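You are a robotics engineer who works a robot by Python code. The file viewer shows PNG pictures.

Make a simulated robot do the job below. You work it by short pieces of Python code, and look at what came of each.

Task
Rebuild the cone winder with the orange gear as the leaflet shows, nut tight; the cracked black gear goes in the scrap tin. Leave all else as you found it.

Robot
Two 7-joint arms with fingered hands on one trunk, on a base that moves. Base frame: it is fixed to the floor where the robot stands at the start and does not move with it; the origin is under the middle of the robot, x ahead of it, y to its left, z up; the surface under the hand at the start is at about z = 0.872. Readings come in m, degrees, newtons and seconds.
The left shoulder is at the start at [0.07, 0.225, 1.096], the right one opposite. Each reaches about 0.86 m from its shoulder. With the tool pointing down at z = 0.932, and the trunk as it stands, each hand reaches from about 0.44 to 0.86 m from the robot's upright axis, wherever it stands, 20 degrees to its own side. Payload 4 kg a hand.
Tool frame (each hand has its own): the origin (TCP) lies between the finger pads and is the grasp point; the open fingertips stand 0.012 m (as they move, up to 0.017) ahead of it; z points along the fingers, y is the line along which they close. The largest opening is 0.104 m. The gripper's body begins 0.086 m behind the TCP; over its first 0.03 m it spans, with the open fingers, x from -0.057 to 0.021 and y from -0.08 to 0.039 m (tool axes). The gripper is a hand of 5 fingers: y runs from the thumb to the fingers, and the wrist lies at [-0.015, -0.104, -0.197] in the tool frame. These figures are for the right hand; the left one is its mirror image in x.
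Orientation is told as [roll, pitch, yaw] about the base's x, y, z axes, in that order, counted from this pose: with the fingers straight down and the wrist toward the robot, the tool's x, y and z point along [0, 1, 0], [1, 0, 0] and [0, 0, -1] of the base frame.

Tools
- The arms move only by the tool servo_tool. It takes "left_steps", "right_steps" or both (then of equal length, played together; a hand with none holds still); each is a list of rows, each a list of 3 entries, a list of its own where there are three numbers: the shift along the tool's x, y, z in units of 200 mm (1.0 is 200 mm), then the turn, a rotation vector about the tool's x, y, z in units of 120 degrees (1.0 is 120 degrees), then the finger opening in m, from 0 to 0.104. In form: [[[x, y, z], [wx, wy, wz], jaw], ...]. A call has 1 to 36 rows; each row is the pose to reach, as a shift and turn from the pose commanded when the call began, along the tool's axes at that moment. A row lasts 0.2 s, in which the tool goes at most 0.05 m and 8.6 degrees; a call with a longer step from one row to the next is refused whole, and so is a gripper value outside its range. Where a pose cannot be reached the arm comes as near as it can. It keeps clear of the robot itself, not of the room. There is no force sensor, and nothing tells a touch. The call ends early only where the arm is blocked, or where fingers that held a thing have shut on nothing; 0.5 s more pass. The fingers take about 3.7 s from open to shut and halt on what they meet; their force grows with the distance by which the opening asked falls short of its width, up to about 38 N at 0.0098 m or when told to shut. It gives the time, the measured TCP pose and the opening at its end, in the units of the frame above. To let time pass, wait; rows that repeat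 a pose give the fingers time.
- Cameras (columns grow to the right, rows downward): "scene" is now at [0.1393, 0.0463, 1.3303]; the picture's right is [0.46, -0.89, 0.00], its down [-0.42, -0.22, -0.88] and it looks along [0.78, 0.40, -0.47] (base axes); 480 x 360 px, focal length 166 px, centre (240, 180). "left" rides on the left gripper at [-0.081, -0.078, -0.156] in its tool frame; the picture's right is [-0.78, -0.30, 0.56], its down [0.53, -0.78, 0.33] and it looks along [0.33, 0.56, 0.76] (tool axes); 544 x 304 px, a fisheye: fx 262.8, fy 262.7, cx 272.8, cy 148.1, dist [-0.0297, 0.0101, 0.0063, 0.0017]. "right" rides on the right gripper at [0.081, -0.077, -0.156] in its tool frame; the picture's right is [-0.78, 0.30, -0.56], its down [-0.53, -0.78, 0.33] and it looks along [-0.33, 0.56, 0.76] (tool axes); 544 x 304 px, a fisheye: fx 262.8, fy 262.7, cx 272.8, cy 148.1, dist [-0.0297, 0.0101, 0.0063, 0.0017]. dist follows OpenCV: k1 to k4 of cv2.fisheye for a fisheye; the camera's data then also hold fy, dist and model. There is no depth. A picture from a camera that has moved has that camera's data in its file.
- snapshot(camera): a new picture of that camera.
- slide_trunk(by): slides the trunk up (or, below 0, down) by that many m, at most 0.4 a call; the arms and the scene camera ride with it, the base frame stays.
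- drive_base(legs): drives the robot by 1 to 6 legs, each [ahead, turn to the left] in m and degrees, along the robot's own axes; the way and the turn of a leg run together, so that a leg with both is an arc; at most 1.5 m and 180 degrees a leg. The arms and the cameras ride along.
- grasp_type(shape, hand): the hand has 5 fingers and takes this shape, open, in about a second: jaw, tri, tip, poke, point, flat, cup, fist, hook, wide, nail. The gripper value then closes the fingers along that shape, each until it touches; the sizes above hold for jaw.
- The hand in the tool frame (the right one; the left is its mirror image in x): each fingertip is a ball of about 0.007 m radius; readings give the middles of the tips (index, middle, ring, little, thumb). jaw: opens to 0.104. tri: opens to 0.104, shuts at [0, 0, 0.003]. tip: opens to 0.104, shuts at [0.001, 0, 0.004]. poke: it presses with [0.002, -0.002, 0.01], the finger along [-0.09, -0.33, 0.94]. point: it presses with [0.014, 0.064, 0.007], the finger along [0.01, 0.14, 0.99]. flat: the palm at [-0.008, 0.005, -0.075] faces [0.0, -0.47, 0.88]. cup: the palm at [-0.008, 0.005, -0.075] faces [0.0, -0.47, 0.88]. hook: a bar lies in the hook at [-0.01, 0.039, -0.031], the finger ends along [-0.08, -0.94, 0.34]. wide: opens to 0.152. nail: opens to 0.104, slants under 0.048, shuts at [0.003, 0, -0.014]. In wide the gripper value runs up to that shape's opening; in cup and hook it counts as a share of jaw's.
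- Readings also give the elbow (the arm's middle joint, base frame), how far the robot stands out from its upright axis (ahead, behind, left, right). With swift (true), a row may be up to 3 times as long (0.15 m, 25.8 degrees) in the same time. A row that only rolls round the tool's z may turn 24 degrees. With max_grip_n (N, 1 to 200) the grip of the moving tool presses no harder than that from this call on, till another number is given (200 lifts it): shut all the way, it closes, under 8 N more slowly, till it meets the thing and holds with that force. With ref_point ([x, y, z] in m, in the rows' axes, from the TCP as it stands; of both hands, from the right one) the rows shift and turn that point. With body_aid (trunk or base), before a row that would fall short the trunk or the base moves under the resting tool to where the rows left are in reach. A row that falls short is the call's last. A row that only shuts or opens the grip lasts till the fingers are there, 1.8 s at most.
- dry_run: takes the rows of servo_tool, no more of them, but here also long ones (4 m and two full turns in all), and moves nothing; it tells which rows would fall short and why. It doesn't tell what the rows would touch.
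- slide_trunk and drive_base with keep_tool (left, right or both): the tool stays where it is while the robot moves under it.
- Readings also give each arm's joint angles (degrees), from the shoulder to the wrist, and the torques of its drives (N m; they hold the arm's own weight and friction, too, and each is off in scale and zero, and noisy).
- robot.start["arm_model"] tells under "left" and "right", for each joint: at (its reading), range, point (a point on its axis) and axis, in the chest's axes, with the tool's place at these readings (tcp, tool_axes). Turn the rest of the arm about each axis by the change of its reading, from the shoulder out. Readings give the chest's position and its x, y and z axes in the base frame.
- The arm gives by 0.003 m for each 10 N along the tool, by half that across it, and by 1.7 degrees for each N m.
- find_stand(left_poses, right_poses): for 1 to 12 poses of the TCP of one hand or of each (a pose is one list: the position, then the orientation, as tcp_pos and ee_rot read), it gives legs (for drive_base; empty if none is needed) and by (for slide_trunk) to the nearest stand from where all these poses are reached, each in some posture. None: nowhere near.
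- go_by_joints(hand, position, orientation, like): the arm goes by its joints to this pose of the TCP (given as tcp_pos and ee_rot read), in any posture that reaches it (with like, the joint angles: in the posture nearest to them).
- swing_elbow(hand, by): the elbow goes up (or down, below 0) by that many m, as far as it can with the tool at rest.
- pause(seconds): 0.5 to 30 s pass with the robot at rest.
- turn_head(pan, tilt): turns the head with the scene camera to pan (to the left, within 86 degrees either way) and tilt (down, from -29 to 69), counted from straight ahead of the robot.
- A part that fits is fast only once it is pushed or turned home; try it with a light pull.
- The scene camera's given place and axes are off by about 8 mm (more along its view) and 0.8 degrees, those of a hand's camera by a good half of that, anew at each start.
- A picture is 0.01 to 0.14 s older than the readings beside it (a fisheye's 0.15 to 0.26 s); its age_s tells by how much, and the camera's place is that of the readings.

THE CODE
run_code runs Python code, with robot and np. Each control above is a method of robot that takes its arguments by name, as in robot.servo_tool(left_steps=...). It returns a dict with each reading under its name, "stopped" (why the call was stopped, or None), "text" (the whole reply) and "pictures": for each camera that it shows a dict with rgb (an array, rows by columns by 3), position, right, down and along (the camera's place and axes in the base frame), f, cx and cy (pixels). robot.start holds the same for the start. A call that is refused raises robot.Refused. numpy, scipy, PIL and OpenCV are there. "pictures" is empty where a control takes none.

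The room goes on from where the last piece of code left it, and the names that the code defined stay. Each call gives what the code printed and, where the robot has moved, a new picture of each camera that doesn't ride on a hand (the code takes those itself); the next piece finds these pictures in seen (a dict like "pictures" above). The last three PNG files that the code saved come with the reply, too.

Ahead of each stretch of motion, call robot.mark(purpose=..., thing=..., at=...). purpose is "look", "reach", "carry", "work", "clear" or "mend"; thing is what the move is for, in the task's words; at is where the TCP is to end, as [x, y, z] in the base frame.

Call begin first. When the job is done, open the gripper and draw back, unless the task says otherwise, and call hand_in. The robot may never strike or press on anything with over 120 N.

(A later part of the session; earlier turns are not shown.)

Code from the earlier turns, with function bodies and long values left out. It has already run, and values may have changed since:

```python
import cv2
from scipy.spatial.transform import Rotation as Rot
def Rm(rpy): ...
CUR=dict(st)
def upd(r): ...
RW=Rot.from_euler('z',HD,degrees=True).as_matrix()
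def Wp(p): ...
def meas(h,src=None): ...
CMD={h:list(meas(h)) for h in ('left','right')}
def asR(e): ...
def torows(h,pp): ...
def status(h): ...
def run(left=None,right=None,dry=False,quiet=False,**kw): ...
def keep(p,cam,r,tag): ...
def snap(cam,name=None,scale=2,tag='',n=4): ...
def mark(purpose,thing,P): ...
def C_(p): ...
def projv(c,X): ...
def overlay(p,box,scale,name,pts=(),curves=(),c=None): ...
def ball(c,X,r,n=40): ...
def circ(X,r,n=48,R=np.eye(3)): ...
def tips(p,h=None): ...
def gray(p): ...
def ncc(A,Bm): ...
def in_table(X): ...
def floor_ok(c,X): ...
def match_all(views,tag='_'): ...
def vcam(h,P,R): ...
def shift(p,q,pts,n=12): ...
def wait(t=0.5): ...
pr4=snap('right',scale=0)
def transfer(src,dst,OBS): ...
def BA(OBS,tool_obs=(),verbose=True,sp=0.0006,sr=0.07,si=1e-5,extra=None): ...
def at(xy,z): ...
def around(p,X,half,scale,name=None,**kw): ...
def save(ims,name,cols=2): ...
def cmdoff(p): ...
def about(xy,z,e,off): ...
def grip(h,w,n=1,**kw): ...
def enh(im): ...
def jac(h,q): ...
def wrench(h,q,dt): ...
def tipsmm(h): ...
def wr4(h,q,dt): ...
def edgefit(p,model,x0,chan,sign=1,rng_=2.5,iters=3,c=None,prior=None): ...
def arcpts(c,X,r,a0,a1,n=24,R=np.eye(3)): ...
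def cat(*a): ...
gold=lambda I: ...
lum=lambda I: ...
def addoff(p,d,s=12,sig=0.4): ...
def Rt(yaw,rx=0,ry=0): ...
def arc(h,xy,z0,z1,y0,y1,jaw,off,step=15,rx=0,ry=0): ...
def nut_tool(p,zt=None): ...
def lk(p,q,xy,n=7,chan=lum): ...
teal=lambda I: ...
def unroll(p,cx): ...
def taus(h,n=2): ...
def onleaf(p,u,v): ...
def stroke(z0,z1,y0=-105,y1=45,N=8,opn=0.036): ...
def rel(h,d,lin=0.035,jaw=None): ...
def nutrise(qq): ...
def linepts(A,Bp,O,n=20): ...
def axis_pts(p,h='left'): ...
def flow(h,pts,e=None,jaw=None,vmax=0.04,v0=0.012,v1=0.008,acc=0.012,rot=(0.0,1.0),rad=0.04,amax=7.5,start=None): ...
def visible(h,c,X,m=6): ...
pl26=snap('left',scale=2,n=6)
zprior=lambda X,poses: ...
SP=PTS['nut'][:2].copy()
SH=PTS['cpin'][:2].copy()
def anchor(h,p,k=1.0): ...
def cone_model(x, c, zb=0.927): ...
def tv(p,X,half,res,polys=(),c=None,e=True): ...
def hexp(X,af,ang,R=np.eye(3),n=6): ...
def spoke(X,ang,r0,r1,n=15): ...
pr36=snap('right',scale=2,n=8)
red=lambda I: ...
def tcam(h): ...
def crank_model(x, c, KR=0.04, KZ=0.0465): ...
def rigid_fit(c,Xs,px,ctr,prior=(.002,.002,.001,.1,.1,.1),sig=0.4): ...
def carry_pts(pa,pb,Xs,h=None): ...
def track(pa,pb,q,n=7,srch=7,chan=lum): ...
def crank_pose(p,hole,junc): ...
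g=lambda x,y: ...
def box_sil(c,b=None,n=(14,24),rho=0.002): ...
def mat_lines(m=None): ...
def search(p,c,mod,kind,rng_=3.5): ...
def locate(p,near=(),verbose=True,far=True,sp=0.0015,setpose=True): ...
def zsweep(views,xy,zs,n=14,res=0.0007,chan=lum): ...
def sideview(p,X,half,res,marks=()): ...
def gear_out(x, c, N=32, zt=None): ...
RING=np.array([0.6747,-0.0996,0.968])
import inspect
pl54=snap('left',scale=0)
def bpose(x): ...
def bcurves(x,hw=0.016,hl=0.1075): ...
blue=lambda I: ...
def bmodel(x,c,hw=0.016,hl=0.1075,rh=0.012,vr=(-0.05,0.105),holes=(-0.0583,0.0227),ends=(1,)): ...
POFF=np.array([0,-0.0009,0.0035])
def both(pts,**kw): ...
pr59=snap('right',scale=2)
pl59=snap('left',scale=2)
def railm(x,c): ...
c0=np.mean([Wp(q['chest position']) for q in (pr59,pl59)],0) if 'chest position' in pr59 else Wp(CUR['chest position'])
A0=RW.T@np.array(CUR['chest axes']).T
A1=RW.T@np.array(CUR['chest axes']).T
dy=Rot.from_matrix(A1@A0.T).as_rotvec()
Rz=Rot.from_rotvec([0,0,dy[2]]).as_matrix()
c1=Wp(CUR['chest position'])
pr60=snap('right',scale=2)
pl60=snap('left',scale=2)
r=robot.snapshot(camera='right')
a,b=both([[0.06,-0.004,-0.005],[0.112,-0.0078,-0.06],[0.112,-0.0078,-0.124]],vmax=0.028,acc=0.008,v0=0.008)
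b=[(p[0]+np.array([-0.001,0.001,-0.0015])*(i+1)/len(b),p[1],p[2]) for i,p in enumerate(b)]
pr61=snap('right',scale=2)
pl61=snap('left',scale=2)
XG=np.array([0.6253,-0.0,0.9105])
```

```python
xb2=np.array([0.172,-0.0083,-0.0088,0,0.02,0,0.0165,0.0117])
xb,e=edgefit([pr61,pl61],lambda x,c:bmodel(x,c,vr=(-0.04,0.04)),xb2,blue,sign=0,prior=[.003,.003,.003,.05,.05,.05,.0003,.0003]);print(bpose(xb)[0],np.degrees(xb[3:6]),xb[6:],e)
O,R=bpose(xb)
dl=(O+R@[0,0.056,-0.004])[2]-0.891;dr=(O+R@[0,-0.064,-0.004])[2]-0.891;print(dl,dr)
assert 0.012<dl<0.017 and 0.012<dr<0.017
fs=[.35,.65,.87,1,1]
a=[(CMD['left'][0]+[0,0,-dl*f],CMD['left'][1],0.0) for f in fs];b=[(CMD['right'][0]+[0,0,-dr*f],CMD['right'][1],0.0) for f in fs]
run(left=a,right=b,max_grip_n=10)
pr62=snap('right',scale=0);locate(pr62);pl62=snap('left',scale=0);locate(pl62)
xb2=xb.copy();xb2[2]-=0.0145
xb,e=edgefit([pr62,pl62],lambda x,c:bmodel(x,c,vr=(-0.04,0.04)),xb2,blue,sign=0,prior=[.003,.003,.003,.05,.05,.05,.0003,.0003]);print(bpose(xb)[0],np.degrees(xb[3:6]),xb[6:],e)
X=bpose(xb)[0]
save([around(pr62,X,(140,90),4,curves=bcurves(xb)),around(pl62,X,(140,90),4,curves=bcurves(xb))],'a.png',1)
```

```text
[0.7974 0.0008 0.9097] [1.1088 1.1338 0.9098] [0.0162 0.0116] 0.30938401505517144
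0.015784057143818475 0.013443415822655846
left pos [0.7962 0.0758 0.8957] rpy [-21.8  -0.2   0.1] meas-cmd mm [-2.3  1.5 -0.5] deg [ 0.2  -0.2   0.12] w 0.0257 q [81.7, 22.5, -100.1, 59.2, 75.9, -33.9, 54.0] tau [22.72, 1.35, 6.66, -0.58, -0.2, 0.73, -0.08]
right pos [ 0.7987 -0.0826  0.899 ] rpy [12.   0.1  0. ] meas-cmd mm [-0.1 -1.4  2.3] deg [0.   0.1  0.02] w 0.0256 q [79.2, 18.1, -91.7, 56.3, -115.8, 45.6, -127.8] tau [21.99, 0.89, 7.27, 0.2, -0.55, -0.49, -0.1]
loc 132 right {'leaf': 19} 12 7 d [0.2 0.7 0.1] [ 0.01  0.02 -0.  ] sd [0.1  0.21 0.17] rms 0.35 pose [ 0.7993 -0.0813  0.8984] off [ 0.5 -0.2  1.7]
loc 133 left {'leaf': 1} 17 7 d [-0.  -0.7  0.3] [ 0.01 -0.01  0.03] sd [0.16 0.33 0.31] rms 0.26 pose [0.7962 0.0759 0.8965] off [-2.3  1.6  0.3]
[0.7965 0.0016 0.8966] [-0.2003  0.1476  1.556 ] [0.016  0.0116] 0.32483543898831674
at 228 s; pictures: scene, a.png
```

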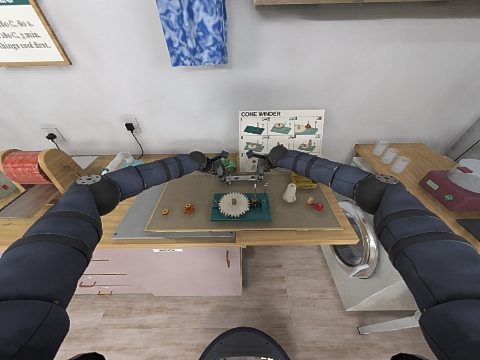

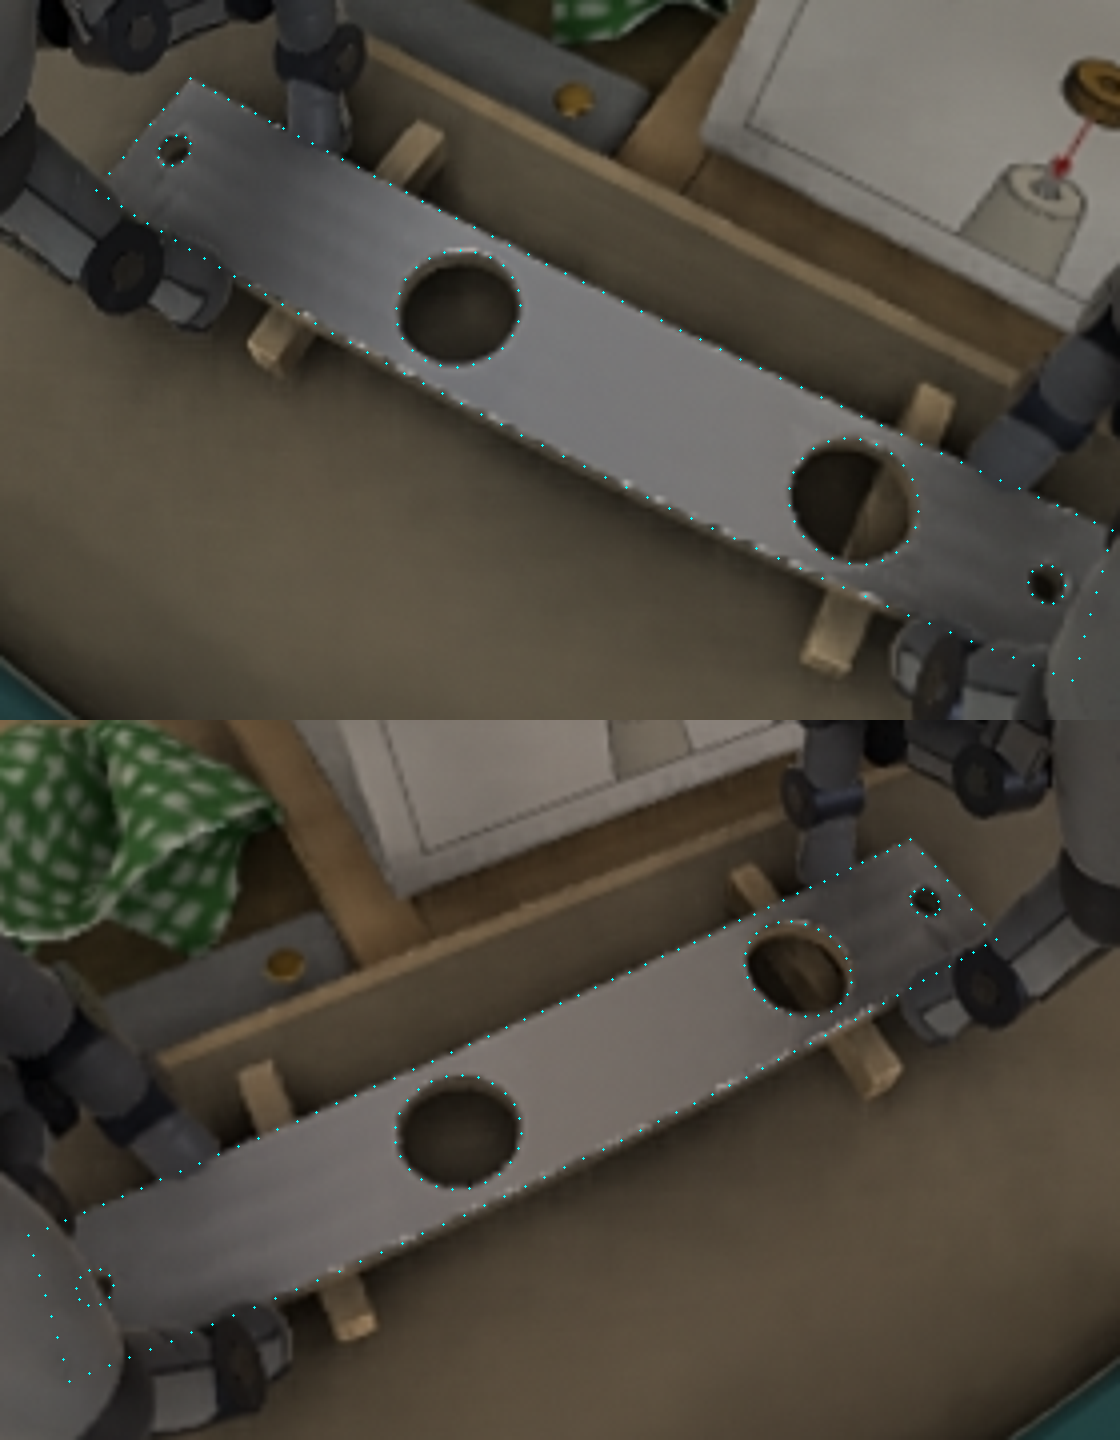

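```python
mark('clear','bridge',[0.79,0.09,0.96])
a=[(CMD['left'][0]+[0,0,-0.001],CMD['left'][1],0.0),(CMD['left'][0]+[0,0,-0.001],CMD['left'][1],0.043)]
b=[(CMD['right'][0]+[0,0,-0.0018],CMD['right'][1],0.0),(CMD['right'][0]+[0,0,-0.0018],CMD['right'][1],0.043)]
run(left=a,right=b);print(tipsmm('left'),tipsmm('right'))
pr63=snap('right',scale=0);locate(pr63);pl63=snap('left',scale=0);locate(pl63)
xb,e=edgefit([pr63,pl63],lambda x,c:bmodel(x,c,vr=(-0.04,0.04)),xb,blue,sign=0,prior=[.003,.003,.003,.05,.05,.05,.0003,.0003]);print(bpose(xb)[0],np.degrees(xb[3:6]),xb[6:],e)
XB_RAIL=xb.copy()
def phase(p,X,r,n,chan,c=None,R=np.eye(3),rng=(0,360)):
    t=np.radians(np.arange(rng[0],rng[1],0.5));G=chan(p['rgb'].astype(np.float32));s=0
    for rr in np.atleast_1d(r):
        q=projv(c or C_(p),np.array(X)+rr*np.c_[np.cos(t),np.sin(t),0*t]@R.T).astype(np.float32)
        g=cv2.remap(G,q[:,:1],q[:,1:],cv2.INTER_CUBIC)[:,0];s=s+np.mean((g-g.mean())*np.exp(1j*n*t))
    return round(float(np.degrees(np.angle(s))/n),2),round(float(abs(s)),1)
for p in (pr60,pl60): print('big',phase(p,at(SH,0.9105),[.059,.061],30,lambda I:I[...,0]),'black',phase(p,at(SP,0.9105),[.019,.021],10,lambda I:-teal(I),rng=(150,366)))
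OG=np.array([0.617,0.217])
ims=[tv(p,at(OG,z),0.035,0.0002) for z in (0.891,0.9105) for p in (pl54,pl59,pr60,pl26)]
save(ims,'a.png',4)
TN=np.array([0.795,-0.29,0.91])
save([tv(p,TN,0.09,0.0004) for p in (pr36,pr4,pl54)],'b.png',3)
```

```text
left pos [0.7951 0.0774 0.8947] rpy [-21.8   0.    0.1] meas-cmd mm [-3.4  3.1 -0.5] deg [0.2  0.   0.12] w 0.0441 q [81.4, 22.5, -100.0, 58.9, 76.2, -33.7, 53.5] tau [22.52, -0.35, 6.32, -0.14, -0.14, 0.83, -0.04]
right pos [ 0.7998 -0.082   0.8968] rpy [12.   0.  -0.1] meas-cmd mm [ 1.  -0.8  1.9] deg [ 0.    0.   -0.08] w 0.0422 q [79.0, 17.9, -91.7, 55.9, -115.8, 45.3, -128.0] tau [21.41, -1.12, 7.14, 0.62, -0.33, -0.56, 0.0]
[[0.2, 29.2, 3.4], [8.9, -4.1, -48.3], [0.2, -29.2, 3.4]] [[0.4, 28.9, 4.0], [-8.8, -3.9, -47.4], [0.1, -29.6, 2.7]]
loc 134 right {'leaf': 16} 12 8 d [ 0.1 -0.7 -0.6] [0.06 0.02 0.01] sd [0.1  0.22 0.17] rms 0.3 pose [ 0.7999 -0.0824  0.8962] off [ 1.1 -1.2  1.2]
loc 135 left {'leaf': 2} 17 7 d [ 0.5 -0.   0.1] [ 0.02 -0.03  0.  ] sd [0.17 0.38 0.29] rms 0.46 pose [0.7963 0.0771 0.8951] off [-2.3  2.8 -0.1]
[0.7968 0.0018 0.8949] [ 0.0291 -0.1843  1.2544] [0.0161 0.0116] 0.30321462758955375
big (5.04, 87.6) black (4.42, 35.4)
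big (5.02, 74.7) black (2.94, 31.3)
at 230 s; pictures: scene, a.png, b.png
```

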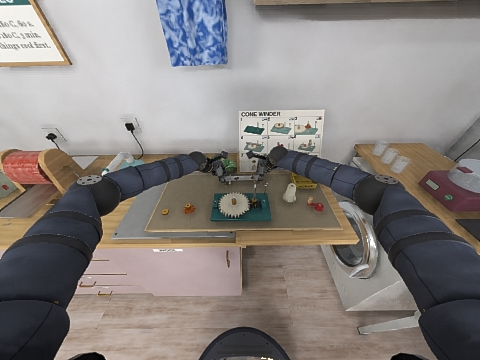

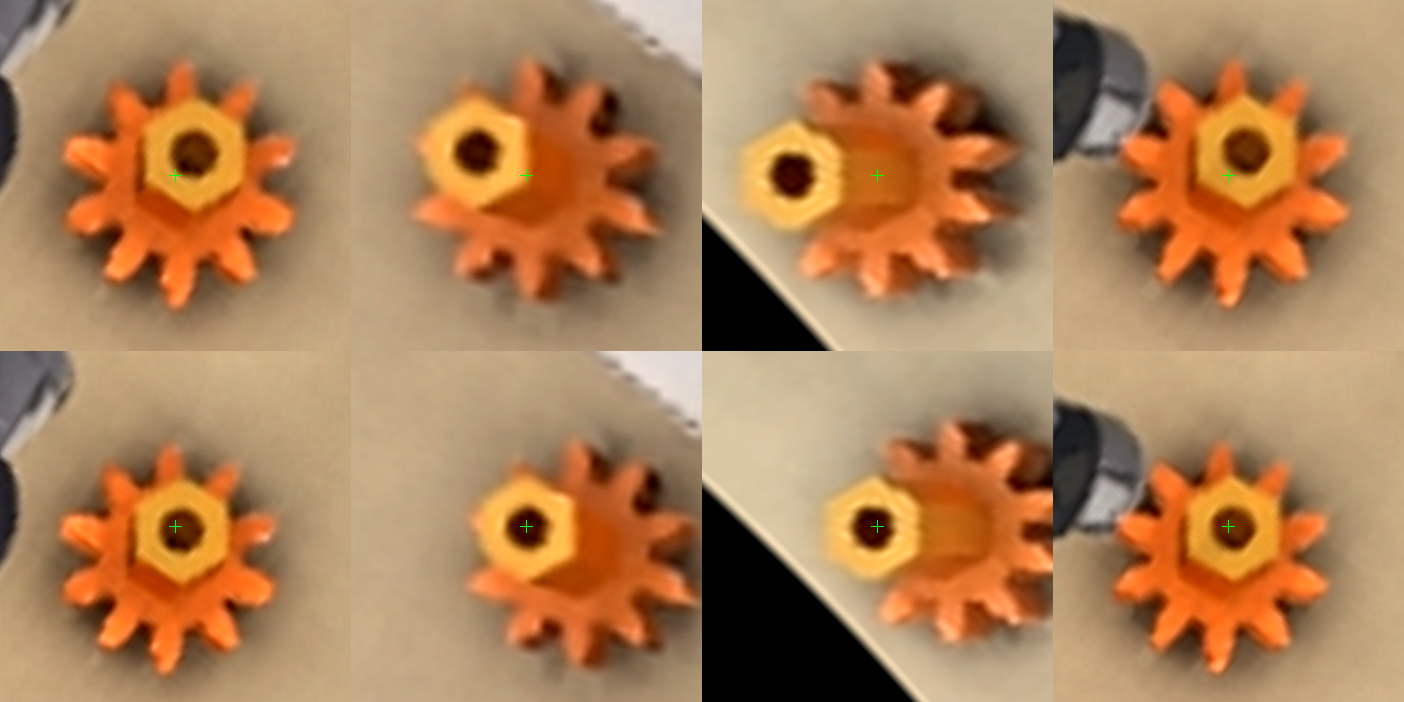

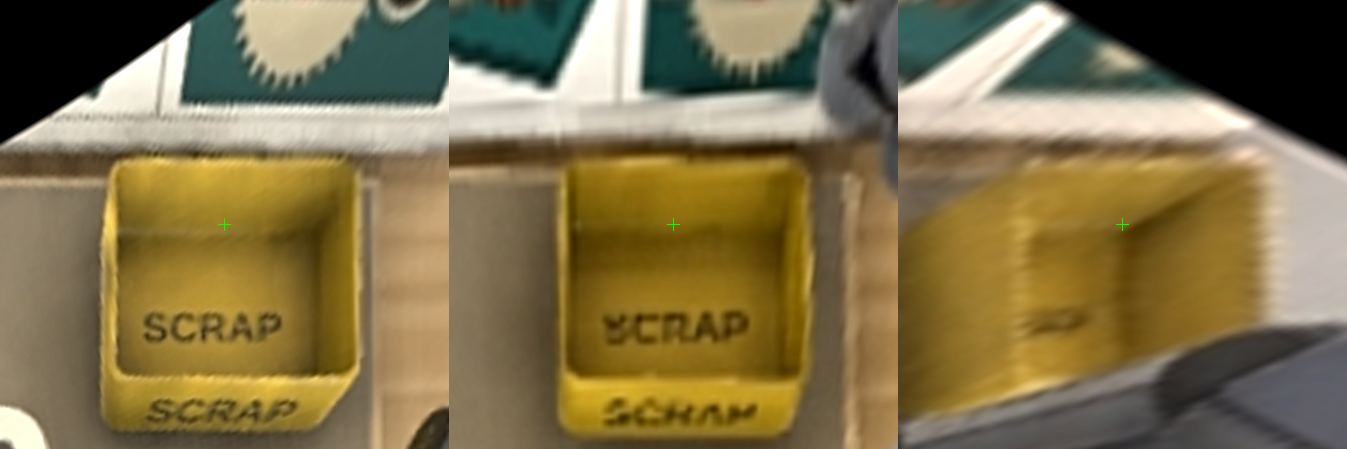

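```python
RAIL_G={h:(p['pose'][0].copy(),CMD[h][1].copy()) for h,p in (('left',pl63),('right',pr63))}
anchor('left',pl63,0.5);anchor('right',pr63,0.5)
OG=np.array([0.6165,0.2163]);TIN=np.array([0.7775,-0.2945])
EB=(25,-7,-1);EO=(-25,-2,-31)
GB=about(SP,0.924,EB,POFF);GO=about(OG,0.9045,EO,POFF)
mark('reach','cracked black gear',GB)
P=CMD['right'][0];b=flow('right',[P+[0,0,0.05],[0.73,-0.075,1.008],[0.620,-0.070,1.008],GB+[-0.004,-0.008,0.045],GB+[-0.002,-0.003,0.02]],EB,0.036,vmax=0.034,rot=(0.1,0.62),rad=0.03,acc=0.007)
P=CMD['left'][0];a=flow('left',[P+[0,0,0.055],GO+[0.03,-0.01,0.06],GO+[0,0,0.018]],EO,0.036,vmax=0.03,rot=(0.12,0.9),acc=0.007)
print(len(a),len(b));run(left=a,right=b,dry=True)
run(left=a,right=b);wait(0.5)
pr64=snap('right',scale=2);locate(pr64);pl64=snap('left',scale=2);locate(pl64)
```

```text
12 12
12 rows every row is in reach
left fingertips at the last pose, as now bent (base frame): [[0.497, 0.453, 0.923], [0.466, 0.486, 0.965], [0.466, 0.505, 0.968], [0.465, 0.518, 0.967], [0.439, 0.459, 0.922]]
right fingertips at the last pose, as now bent (base frame): [[0.613, 0.228, 0.95], [0.591, 0.185, 0.989], [0.595, 0.167, 0.989], [0.6, 0.154, 0.991], [0.561, 0.204, 0.944]]
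left pos [0.617  0.2173 0.9277] rpy [-24.7  -2.  -30.7] meas-cmd mm [-0.9  0.1  2. ] deg [ 0.26 -0.15  0.31] w 0.0389 q [74.1, 61.4, -87.4, 92.8, 110.4, -40.7, -5.7] tau [15.02, 2.43, 7.77, 0.69, 0.44, 0.63, -0.05]
right pos [ 0.6229 -0.0544  0.9504] rpy [25.  -6.8 -0.9] meas-cmd mm [-0.9 -0.4  3.1] deg [0.  0.2 0.1] w 0.036 q [74.1, 42.0, -88.5, 112.9, -146.1, 54.7, -86.2] tau [15.61, 0.78, 8.52, 1.84, -0.75, -0.34, -0.05]
loc 136 right {'leaf': 36} 44 18 d [ 0.5  0.5 -0.2] [ 0.02 -0.03 -0.  ] sd [0.11 0.19 0.23] rms 0.48 pose [ 0.6231 -0.0532  0.9499] off [-0.6  0.9  2.6]
loc 137 left {'floo': 5} 40 33 d [-0.3 -0.6 -0.2] [ 0.09 -0.01 -0.02] sd [0.16 0.32 0.3 ] rms 0.57 pose [0.6171 0.2167 0.9274] off [-0.8 -0.4  1.7]
at 233 s; pictures: scene, right.png, left.png
```

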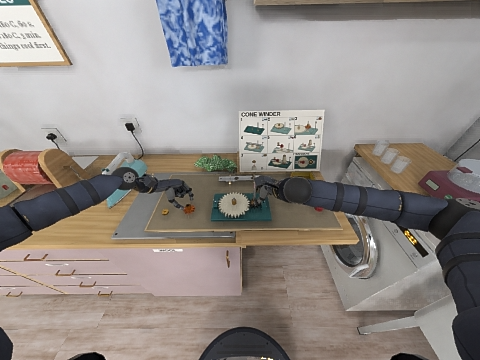

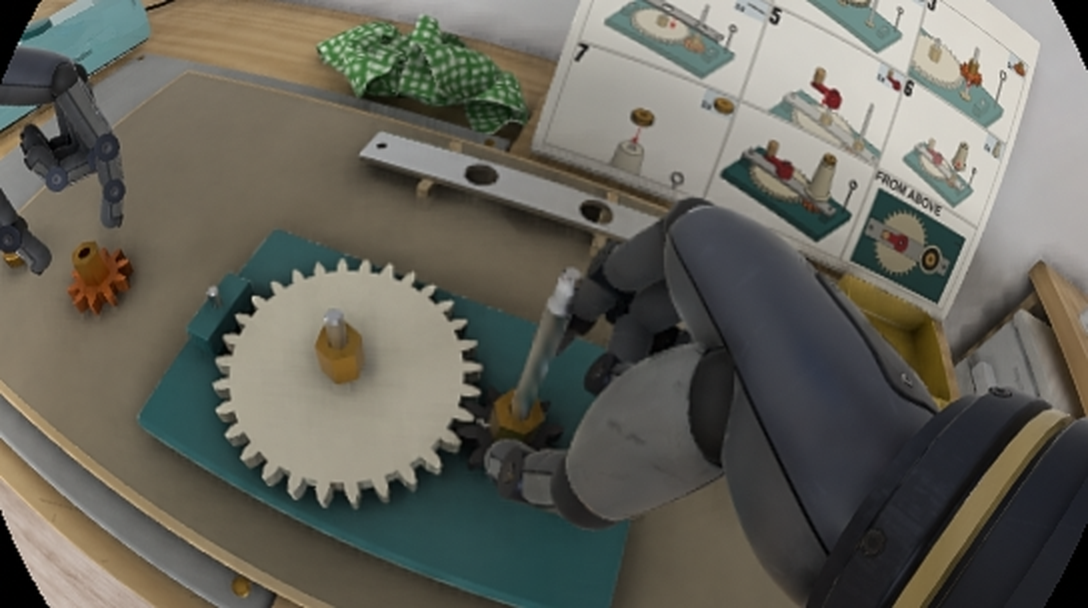

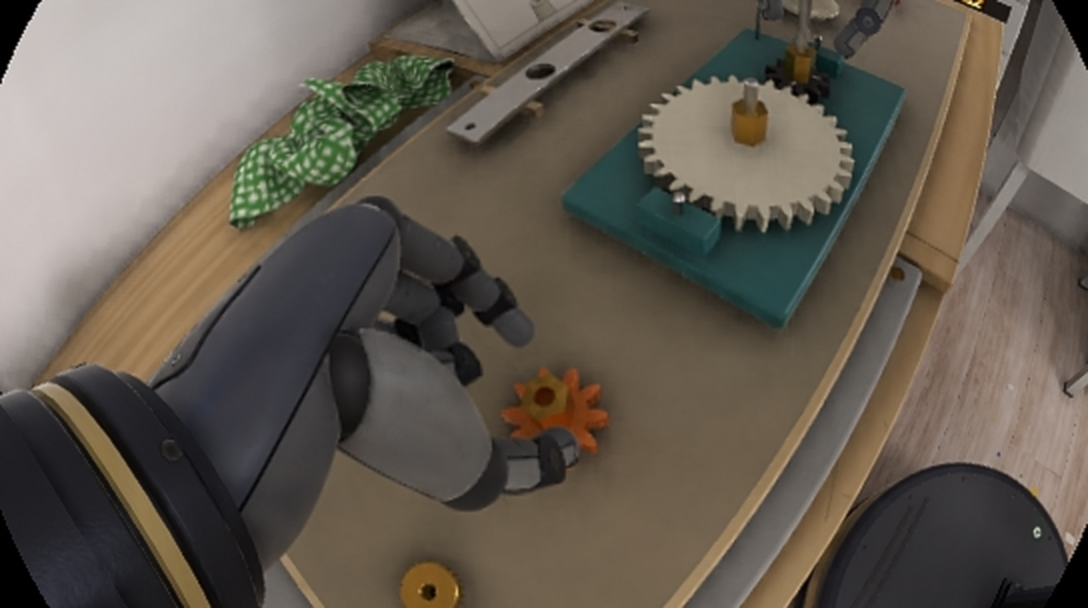

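```python
bore=lambda x,c:arcpts(c,x[:3],x[3],-180,180,30)
xo,e=edgefit([pl64,pr64,pl54,pl59,pr60],bore,[*OG,0.9105,0.0043],lambda I:I[...,1],sign=-1,rng_=2);print(xo,e)
xo1,e=edgefit(pl64,lambda x,c:bore(np.r_[x[:2],xo[2:]],c),xo[:2],lambda I:I[...,1],sign=-1,rng_=2);print(xo1,e)
for p in (pl54,pl59,pl64,pr60): print('teeth',phase(p,at(xo,0.891),[.018,.020],10,red),'hex',phase(p,xo[:3],[.0098],6,lambda I:I[...,1]))
Rg=Rm(EB);rt=Rg.T@(np.array(RING)-GB);print('ring in tool',rt)
Pl,Rl=pl64['pose'];Xm=Pl+Rl@(rt*[-1,1,1])
Pl2,Rl2=pl60['pose'];Xm2=Pl2+Rl2@(rt*[-1,1,1]);Pr2,Rr2=pr60['pose'];Xm3=Pr2+Rr2@rt
save([around(pr64,Xm,45,6,curves=[ball(C_(pr64),Xm,.007)]),around(pl64,Xm,45,6,curves=[ball(C_(pl64),Xm,.007)]),around(pr60,Xm2,45,6,curves=[ball(C_(pr60),Xm2,.007)]),around(pl60,Xm3,45,6,curves=[ball(C_(pl60),Xm3,.007)]),around(pl60,RING,45,6,curves=[ball(C_(pl60),np.array(RING),.007)]),around(pr64,at(SP,0.93),45,6,curves=[hexp(at(SP,0.93),.0183,30)])],'a.png',3)
```

```text
[0.616  0.2157 0.9125 0.0042] 0.3260473997548713
[0.6157 0.2153] 0.16366187776262017
teeth (-0.16, 19.6) hex (2.58, 5.4)
teeth (-2.32, 2.4) hex (0.97, 3.8)
teeth (-2.47, 15.9) hex (6.72, 2.4)
teeth (17.7, 9.6) hex (4.27, 2.8)
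ring in tool [-0.0287  0.0544 -0.0513]
at 233 s; pictures: a.png
```

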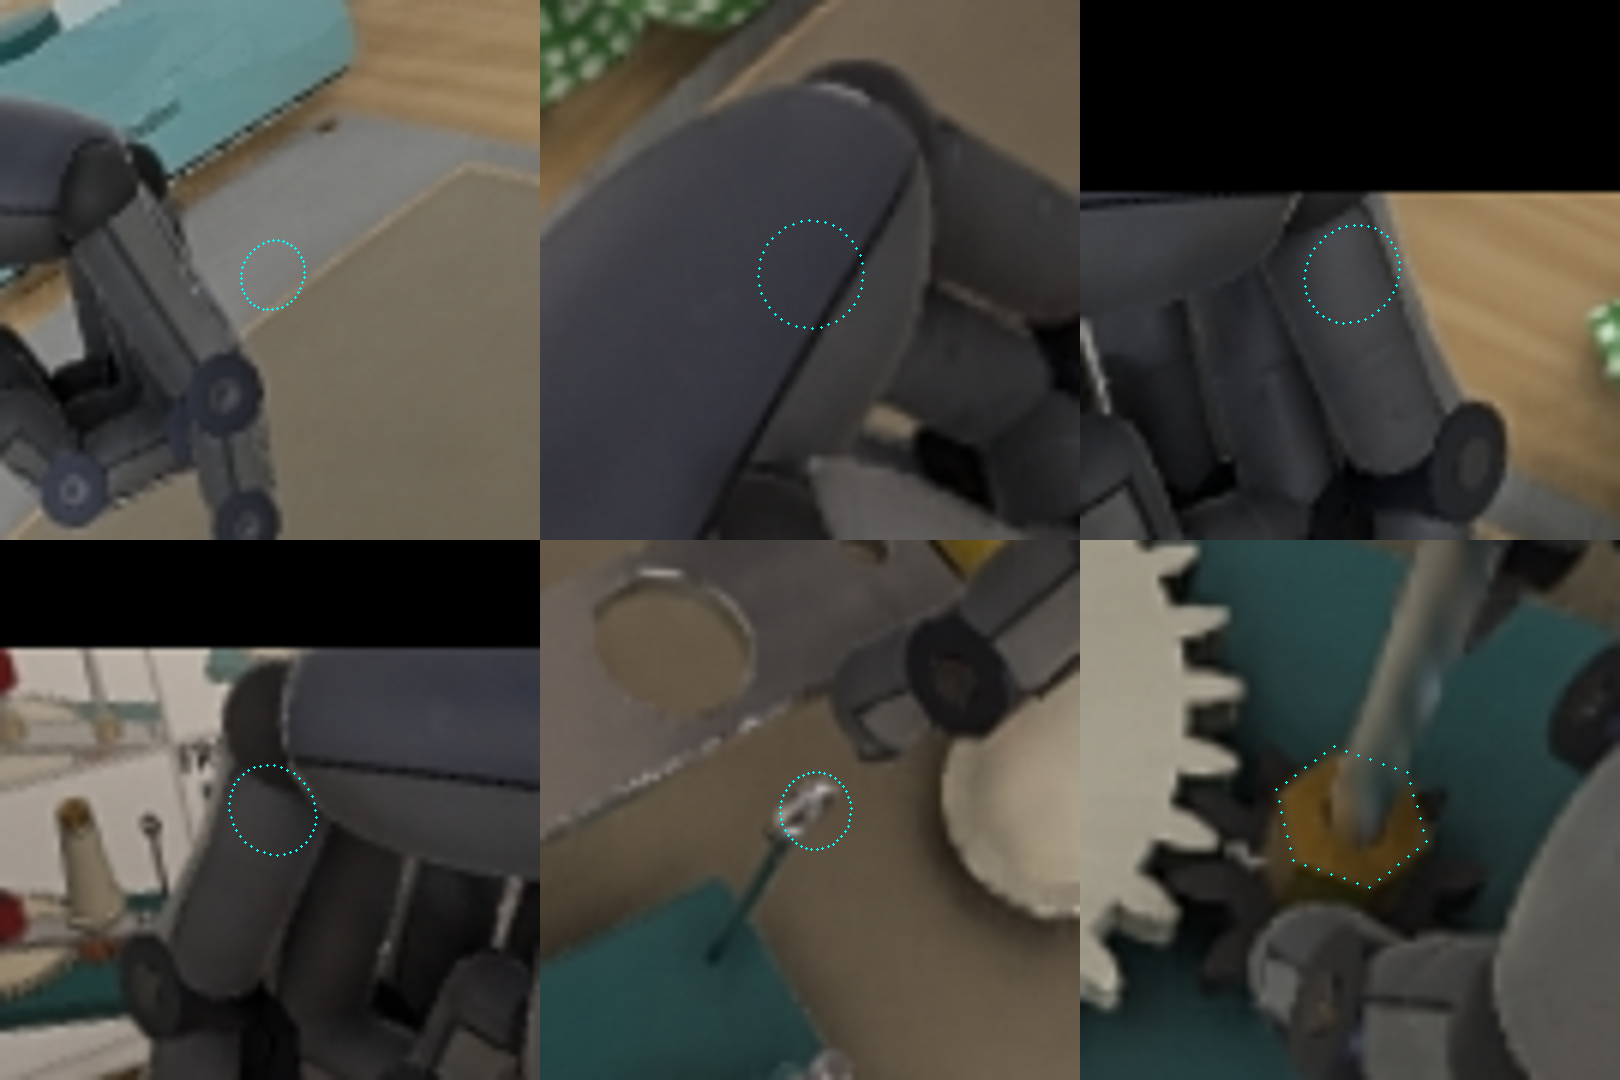

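```python
anchor('left',pl64);anchor('right',pr64)
OG=np.array([0.6158,0.2154]);EO=(-25,-2,-30);GO=about(OG,0.9065,EO,POFF)
run(left=flow('left',[GO],EO,0.03,vmax=0.007,v0=0.005,v1=0.003,acc=0.003),right=flow('right',[GB],EB,0.03,vmax=0.008,v0=0.005,v1=0.003,acc=0.003));wait(0.5)
pr65=snap('right',scale=0);locate(pr65);pl65=snap('left',scale=0);locate(pl65)
for p,c_ in ((pr65,SP),(pl65,OG)):
    t=tips(p);print(t[0],t[4],'mid-centre',((t[0]+t[4])/2-at(c_,0))*1000)
xo1,e=edgefit(pl65,lambda x,c:bore(np.r_[x[:2],xo[2:]],c),xo[:2],lambda I:I[...,1],sign=-1,rng_=2);print(xo1,e)
save([around(pr65,at(SP,0.93),(70,55),5),around(pl65,xo[:3],(70,55),5)],'a.png',2)
```

```text
left pos [0.6167 0.2163 0.9075] rpy [-24.6  -1.8 -30.2] meas-cmd mm [-0.5  0.1 -2.2] deg [ 0.45 -0.03 -0.19] w 0.028 q [71.8, 60.6, -87.6, 91.8, 109.9, -38.6, -6.4] tau [15.33, 3.14, 7.7, 1.05, 0.39, 0.67, -0.04]
right pos [ 0.6247 -0.0525  0.927 ] rpy [25.  -6.6 -0.8] meas-cmd mm [-1.  -1.5 -0.3] deg [0.01 0.4  0.2 ] w 0.0313 q [71.5, 41.2, -89.2, 110.9, -149.2, 52.9, -85.5] tau [16.1, 0.48, 8.38, 2.03, -0.68, -0.37, -0.08]
loc 138 right {'leaf': 34} 41 14 d [ 1.3  1.1 -0.3] [ 0.01 -0.04  0.01] sd [0.11 0.18 0.21] rms 0.52 pose [ 0.6258 -0.0516  0.9272] off [-0.  -0.6 -0.1]
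loc 139 left {'floo': 5} 31 32 d [ 0.1 -1.1 -0.2] [ 0.05 -0.   -0.01] sd [0.15 0.42 0.29] rms 0.54 pose [0.6168 0.2155 0.9078] off [-0.4 -0.7 -2. ]
[ 0.648  -0.0504  0.9253] [ 0.6025 -0.0503  0.9217] mid-centre [ -0.0739  -0.7445 923.5065]
[0.6354 0.2028 0.9048] [0.5964 0.2261 0.904 ] mid-centre [  0.1173  -0.9518 904.4252]
[0.6157 0.2151] 0.18826437804011723
at 235 s; pictures: scene, a.png
```

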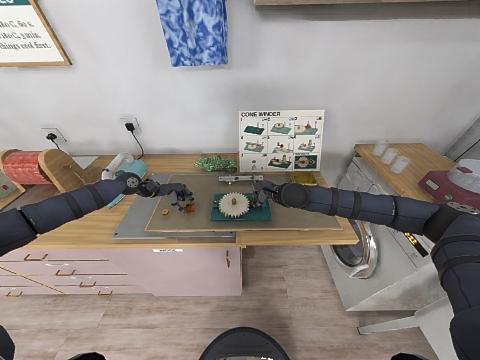

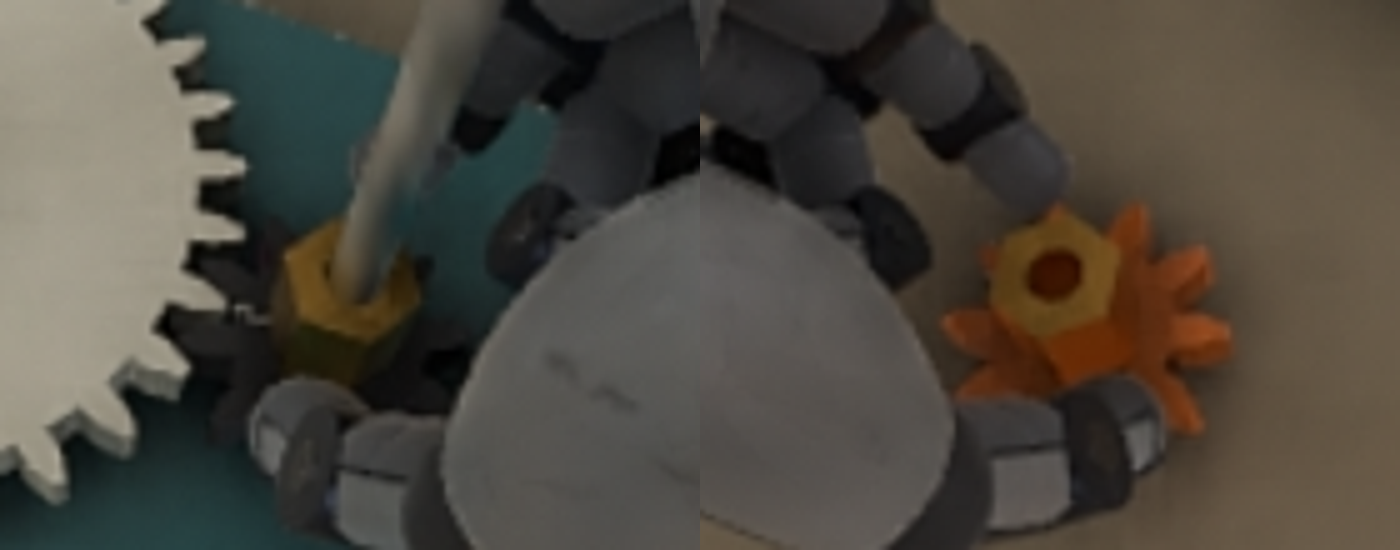

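```python
run(left=[(*CMD['left'],0.0)]*2,right=[(*CMD['right'],0.0)]*2,max_grip_n=7.9);print(tipsmm('left'),tipsmm('right'))
pr66=snap('right',scale=0);pl66=snap('left',scale=0);locate(pr66);locate(pl66)
mark('carry','cracked black gear',[*TIN,0.915])
run(right=rel('right',[0,0.0005,0.02],lin=0.006));wait(0.5)
pr67=snap('right',scale=0);locate(pr67);pl67=snap('left',scale=0);locate(pl67);print(tipsmm('right'))
save([around(pr66,at(SP,0.93),(70,55),5),around(pl66,xo[:3],(70,55),5),around(pr67,at(SP,0.95),(70,55),5),around(pl67,at(SP,0.92),(35,27),10)[:540].repeat(1,0).copy() if False else cv2.resize(around(pl67,at(SP,0.92),(35,27),10),(700,550))],'a.png',2)
```

```text
left pos [0.6168 0.2164 0.9075] rpy [-24.6  -1.8 -30.2] meas-cmd mm [-0.5  0.1 -2.2] deg [ 0.45 -0.03 -0.19] w 0.0127 q [71.8, 60.6, -87.6, 91.9, 109.9, -38.6, -6.4] tau [15.75, 2.89, 8.06, 0.97, 0.41, 0.73, -0.03]
right pos [ 0.6251 -0.0527  0.9274] rpy [25.  -6.6 -0.9] meas-cmd mm [-0.7 -1.6  0.1] deg [0.01 0.4  0.1 ] w 0.0144 q [71.5, 41.2, -89.2, 110.8, -149.1, 52.9, -85.5] tau [15.28, -0.34, 8.65, 2.82, -0.47, -0.42, -0.13]
[[-1.3, 12.6, 4.2], [7.6, -2.5, -55.3], [0.2, -14.9, 2.8]] [[1.0, 12.9, 4.0], [-7.8, -3.7, -55.7], [-0.3, -15.2, 3.1]]
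loc 140 right {'leaf': 34} 40 13 d [ 1.3  1.  -0.3] [ 0.01 -0.04 -0.  ] sd [0.11 0.19 0.21] rms 0.5 pose [ 0.6262 -0.0519  0.9272] off [ 0.4 -0.8 -0. ]
loc 141 left {'floo': 4} 37 31 d [ 0.2 -0.9 -0.3] [0.03 0.   0.  ] sd [0.15 0.31 0.3 ] rms 0.52 pose [0.617  0.2157 0.9076] off [-0.2 -0.5 -2.1]
right pos [ 0.6262 -0.0521  0.9483] rpy [25.  -6.6 -0.9] meas-cmd mm [ 0.5 -1.6  1. ] deg [0.01 0.4  0.1 ] w 0.0128 q [73.7, 41.3, -88.3, 111.8, -146.1, 54.5, -86.6] tau [16.45, -1.1, 9.59, 2.18, -0.84, -0.7, 0.01]
loc 142 right {'leaf': 36} 40 15 d [-0.1  0.7 -0.4] [ 0.03 -0.   -0.05] sd [0.11 0.19 0.22] rms 0.45 pose [ 0.6271 -0.0514  0.9476] off [ 1.3 -0.8  0.4]
loc 143 left {'floo': 5} 36 33 d [ 0.2 -1.  -0.3] [ 0.03 -0.01  0.  ] sd [0.15 0.34 0.29] rms 0.55 pose [0.6169 0.2153 0.9076] off [-0.3 -0.9 -2.1]
[[1.3, 12.0, 3.6], [-7.7, -3.1, -59.2], [-0.3, -15.2, 2.9]]
at 239 s; pictures: scene, a.png
```

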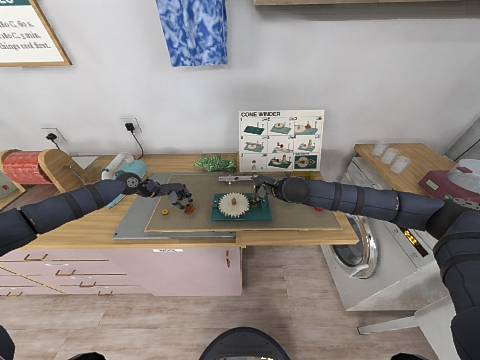

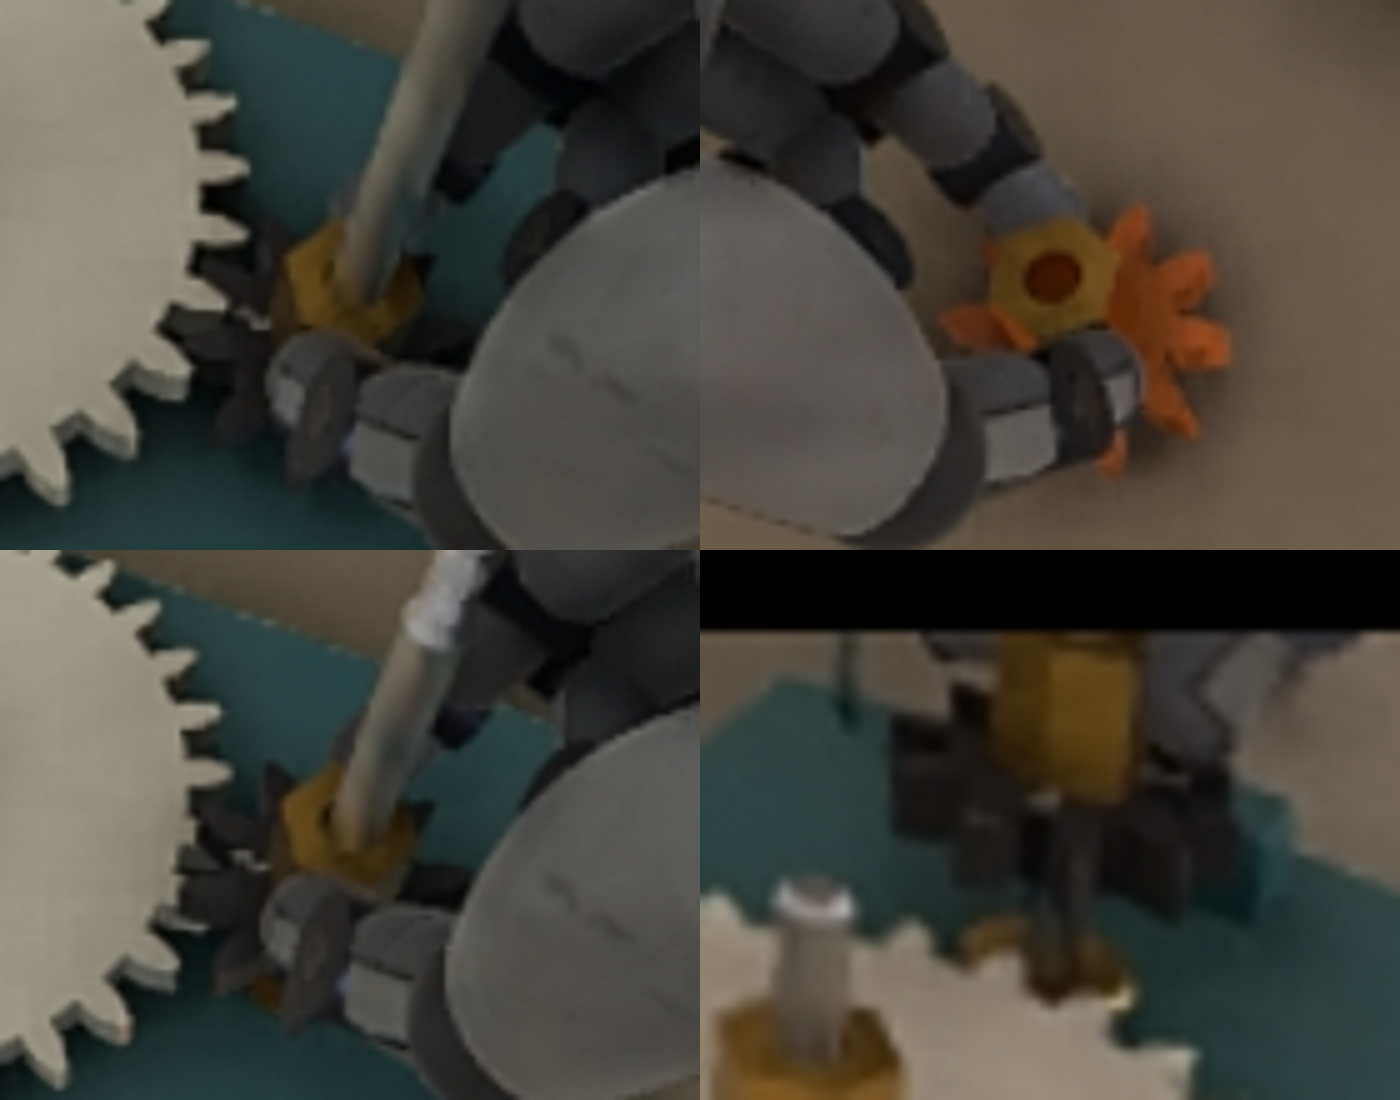

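```python
P=CMD['right'][0]
run(right=flow('right',[P+[-0.001,0.0005,0.108]],vmax=0.014,v0=0.007,v1=0.012,acc=0.004),max_grip_n=10);wait(0.5)
pr68=snap('right',scale=2);locate(pr68);print(tipsmm('right'))
save([around(pr68,at(SP,1.02),(80,60),6)],'a.png',1)
```

```text
right pos [ 0.6216 -0.05    1.0563] rpy [25.  -6.7 -0.9] meas-cmd mm [-3.2  0.1  1. ] deg [0.  0.3 0.1] w 0.0133 q [86.3, 42.1, -83.7, 115.3, -130.0, 62.4, -91.0] tau [15.71, -1.35, 8.42, 0.18, -0.84, -0.53, -0.04]
loc 144 right {'leaf': 33} 40 24 d [ 1.4 -0.6 -0.1] [ 0.02 -0.02  0.04] sd [0.2  0.24 0.3 ] rms 0.36 pose [ 0.6238 -0.0504  1.0556] off [-1.  -0.3  0.4]
[[1.1, 13.3, 4.5], [-7.7, -3.1, -59.2], [0.4, -15.9, 3.4]]
at 242 s; pictures: scene, right.png, a.png
```

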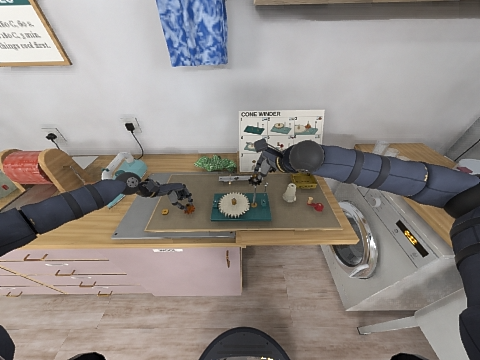

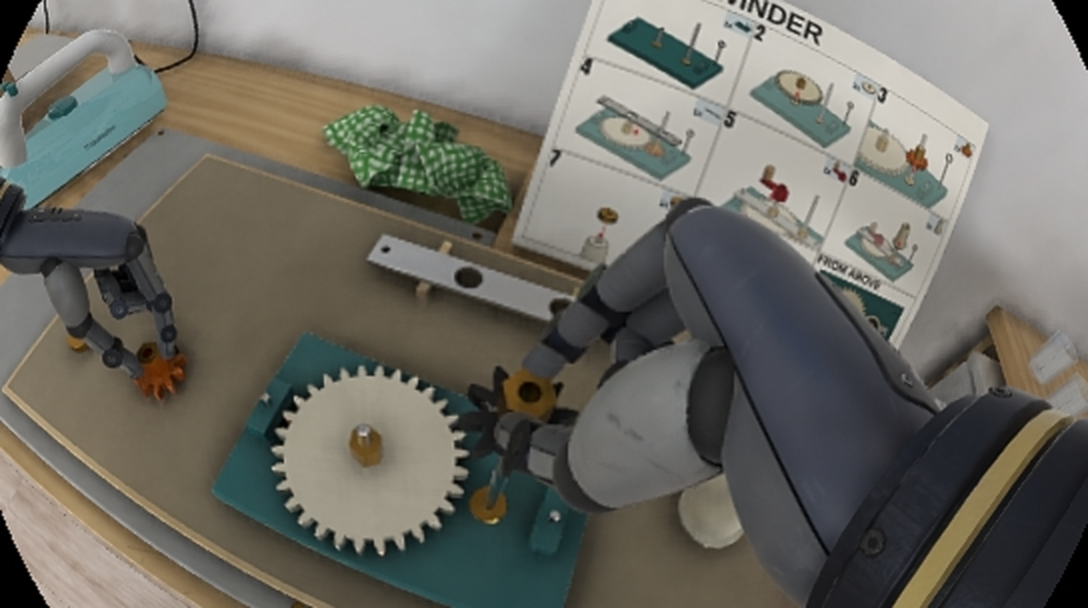

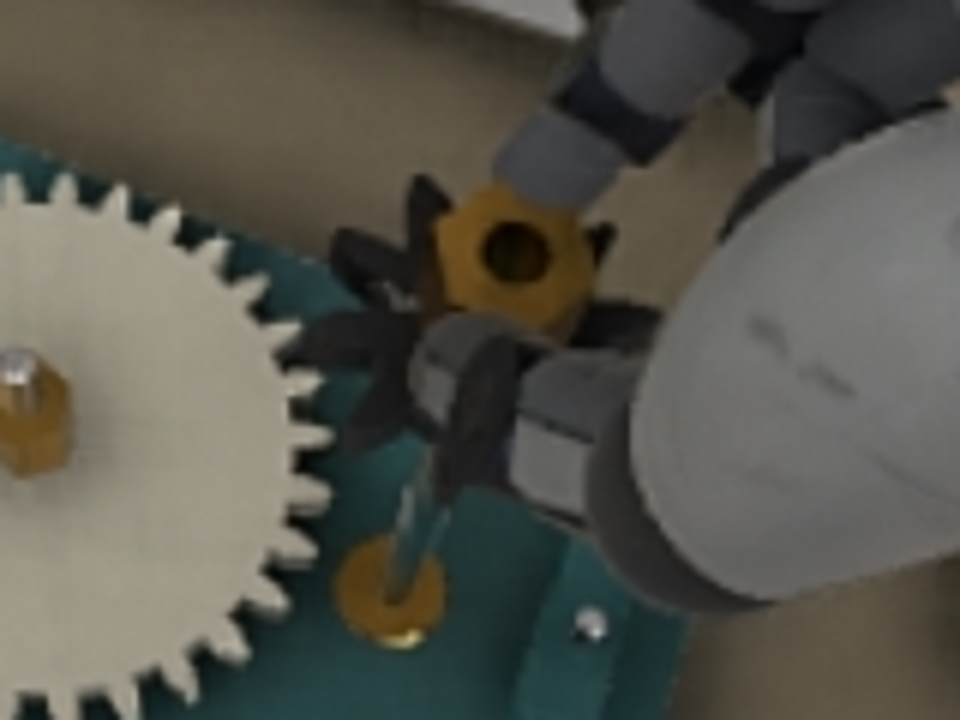

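```python
ET=(25,-7,-8);GT=about([0.7775,-0.288],0.9095,ET,POFF)
b=flow('right',[GT+[-0.005,0.005,0.125],GT+[0,0,0.04]],ET,vmax=0.036,rot=(0.1,0.7),rad=0.06,acc=0.008);print(len(b))
run(right=b,max_grip_n=10);wait(0.5)
pr69=snap('right',scale=0);locate(pr69);print(tipsmm('right'))
def rectp(u0,u1,v0,v1,z,n=20): 
    K=np.array([[u0,v0,z],[u1,v0,z],[u1,v1,z],[u0,v1,z],[u0,v0,z]]);return np.vstack([np.linspace(a,b,n) for a,b in zip(K[:-1],K[1:])])
overlay(pr69,(0,0,544,304),2.5,'a.png',curves=[rectp(.734,.821,-.246,-.343,.911),rectp(.736,.819,-.248,-.341,.883),circ([.7775,-.288,.883],.0235)]);
```

```text
13
right pos [ 0.7784 -0.2902  0.9514] rpy [25.  -6.8 -8.3] meas-cmd mm [ 0.6 -0.7 -1.4] deg [ 0.03  0.2  -0.3 ] w 0.0133 q [75.9, 49.7, -84.1, 72.5, -103.3, 33.1, -138.7] tau [18.35, 1.65, 8.81, 1.28, -0.2, -0.87, -0.02]
loc 145 right {'leaf': 25} 10 17 d [ 0.3  0.6 -0.8] [-0.01  0.03 -0.03] sd [0.21 0.15 0.24] rms 0.42 pose [ 0.779  -0.2889  0.9503] off [ 1.2  0.6 -2.5]
[[1.1, 13.3, 4.5], [-7.7, -3.1, -59.2], [0.4, -15.9, 3.4]]
at 245 s; pictures: scene, a.png
```

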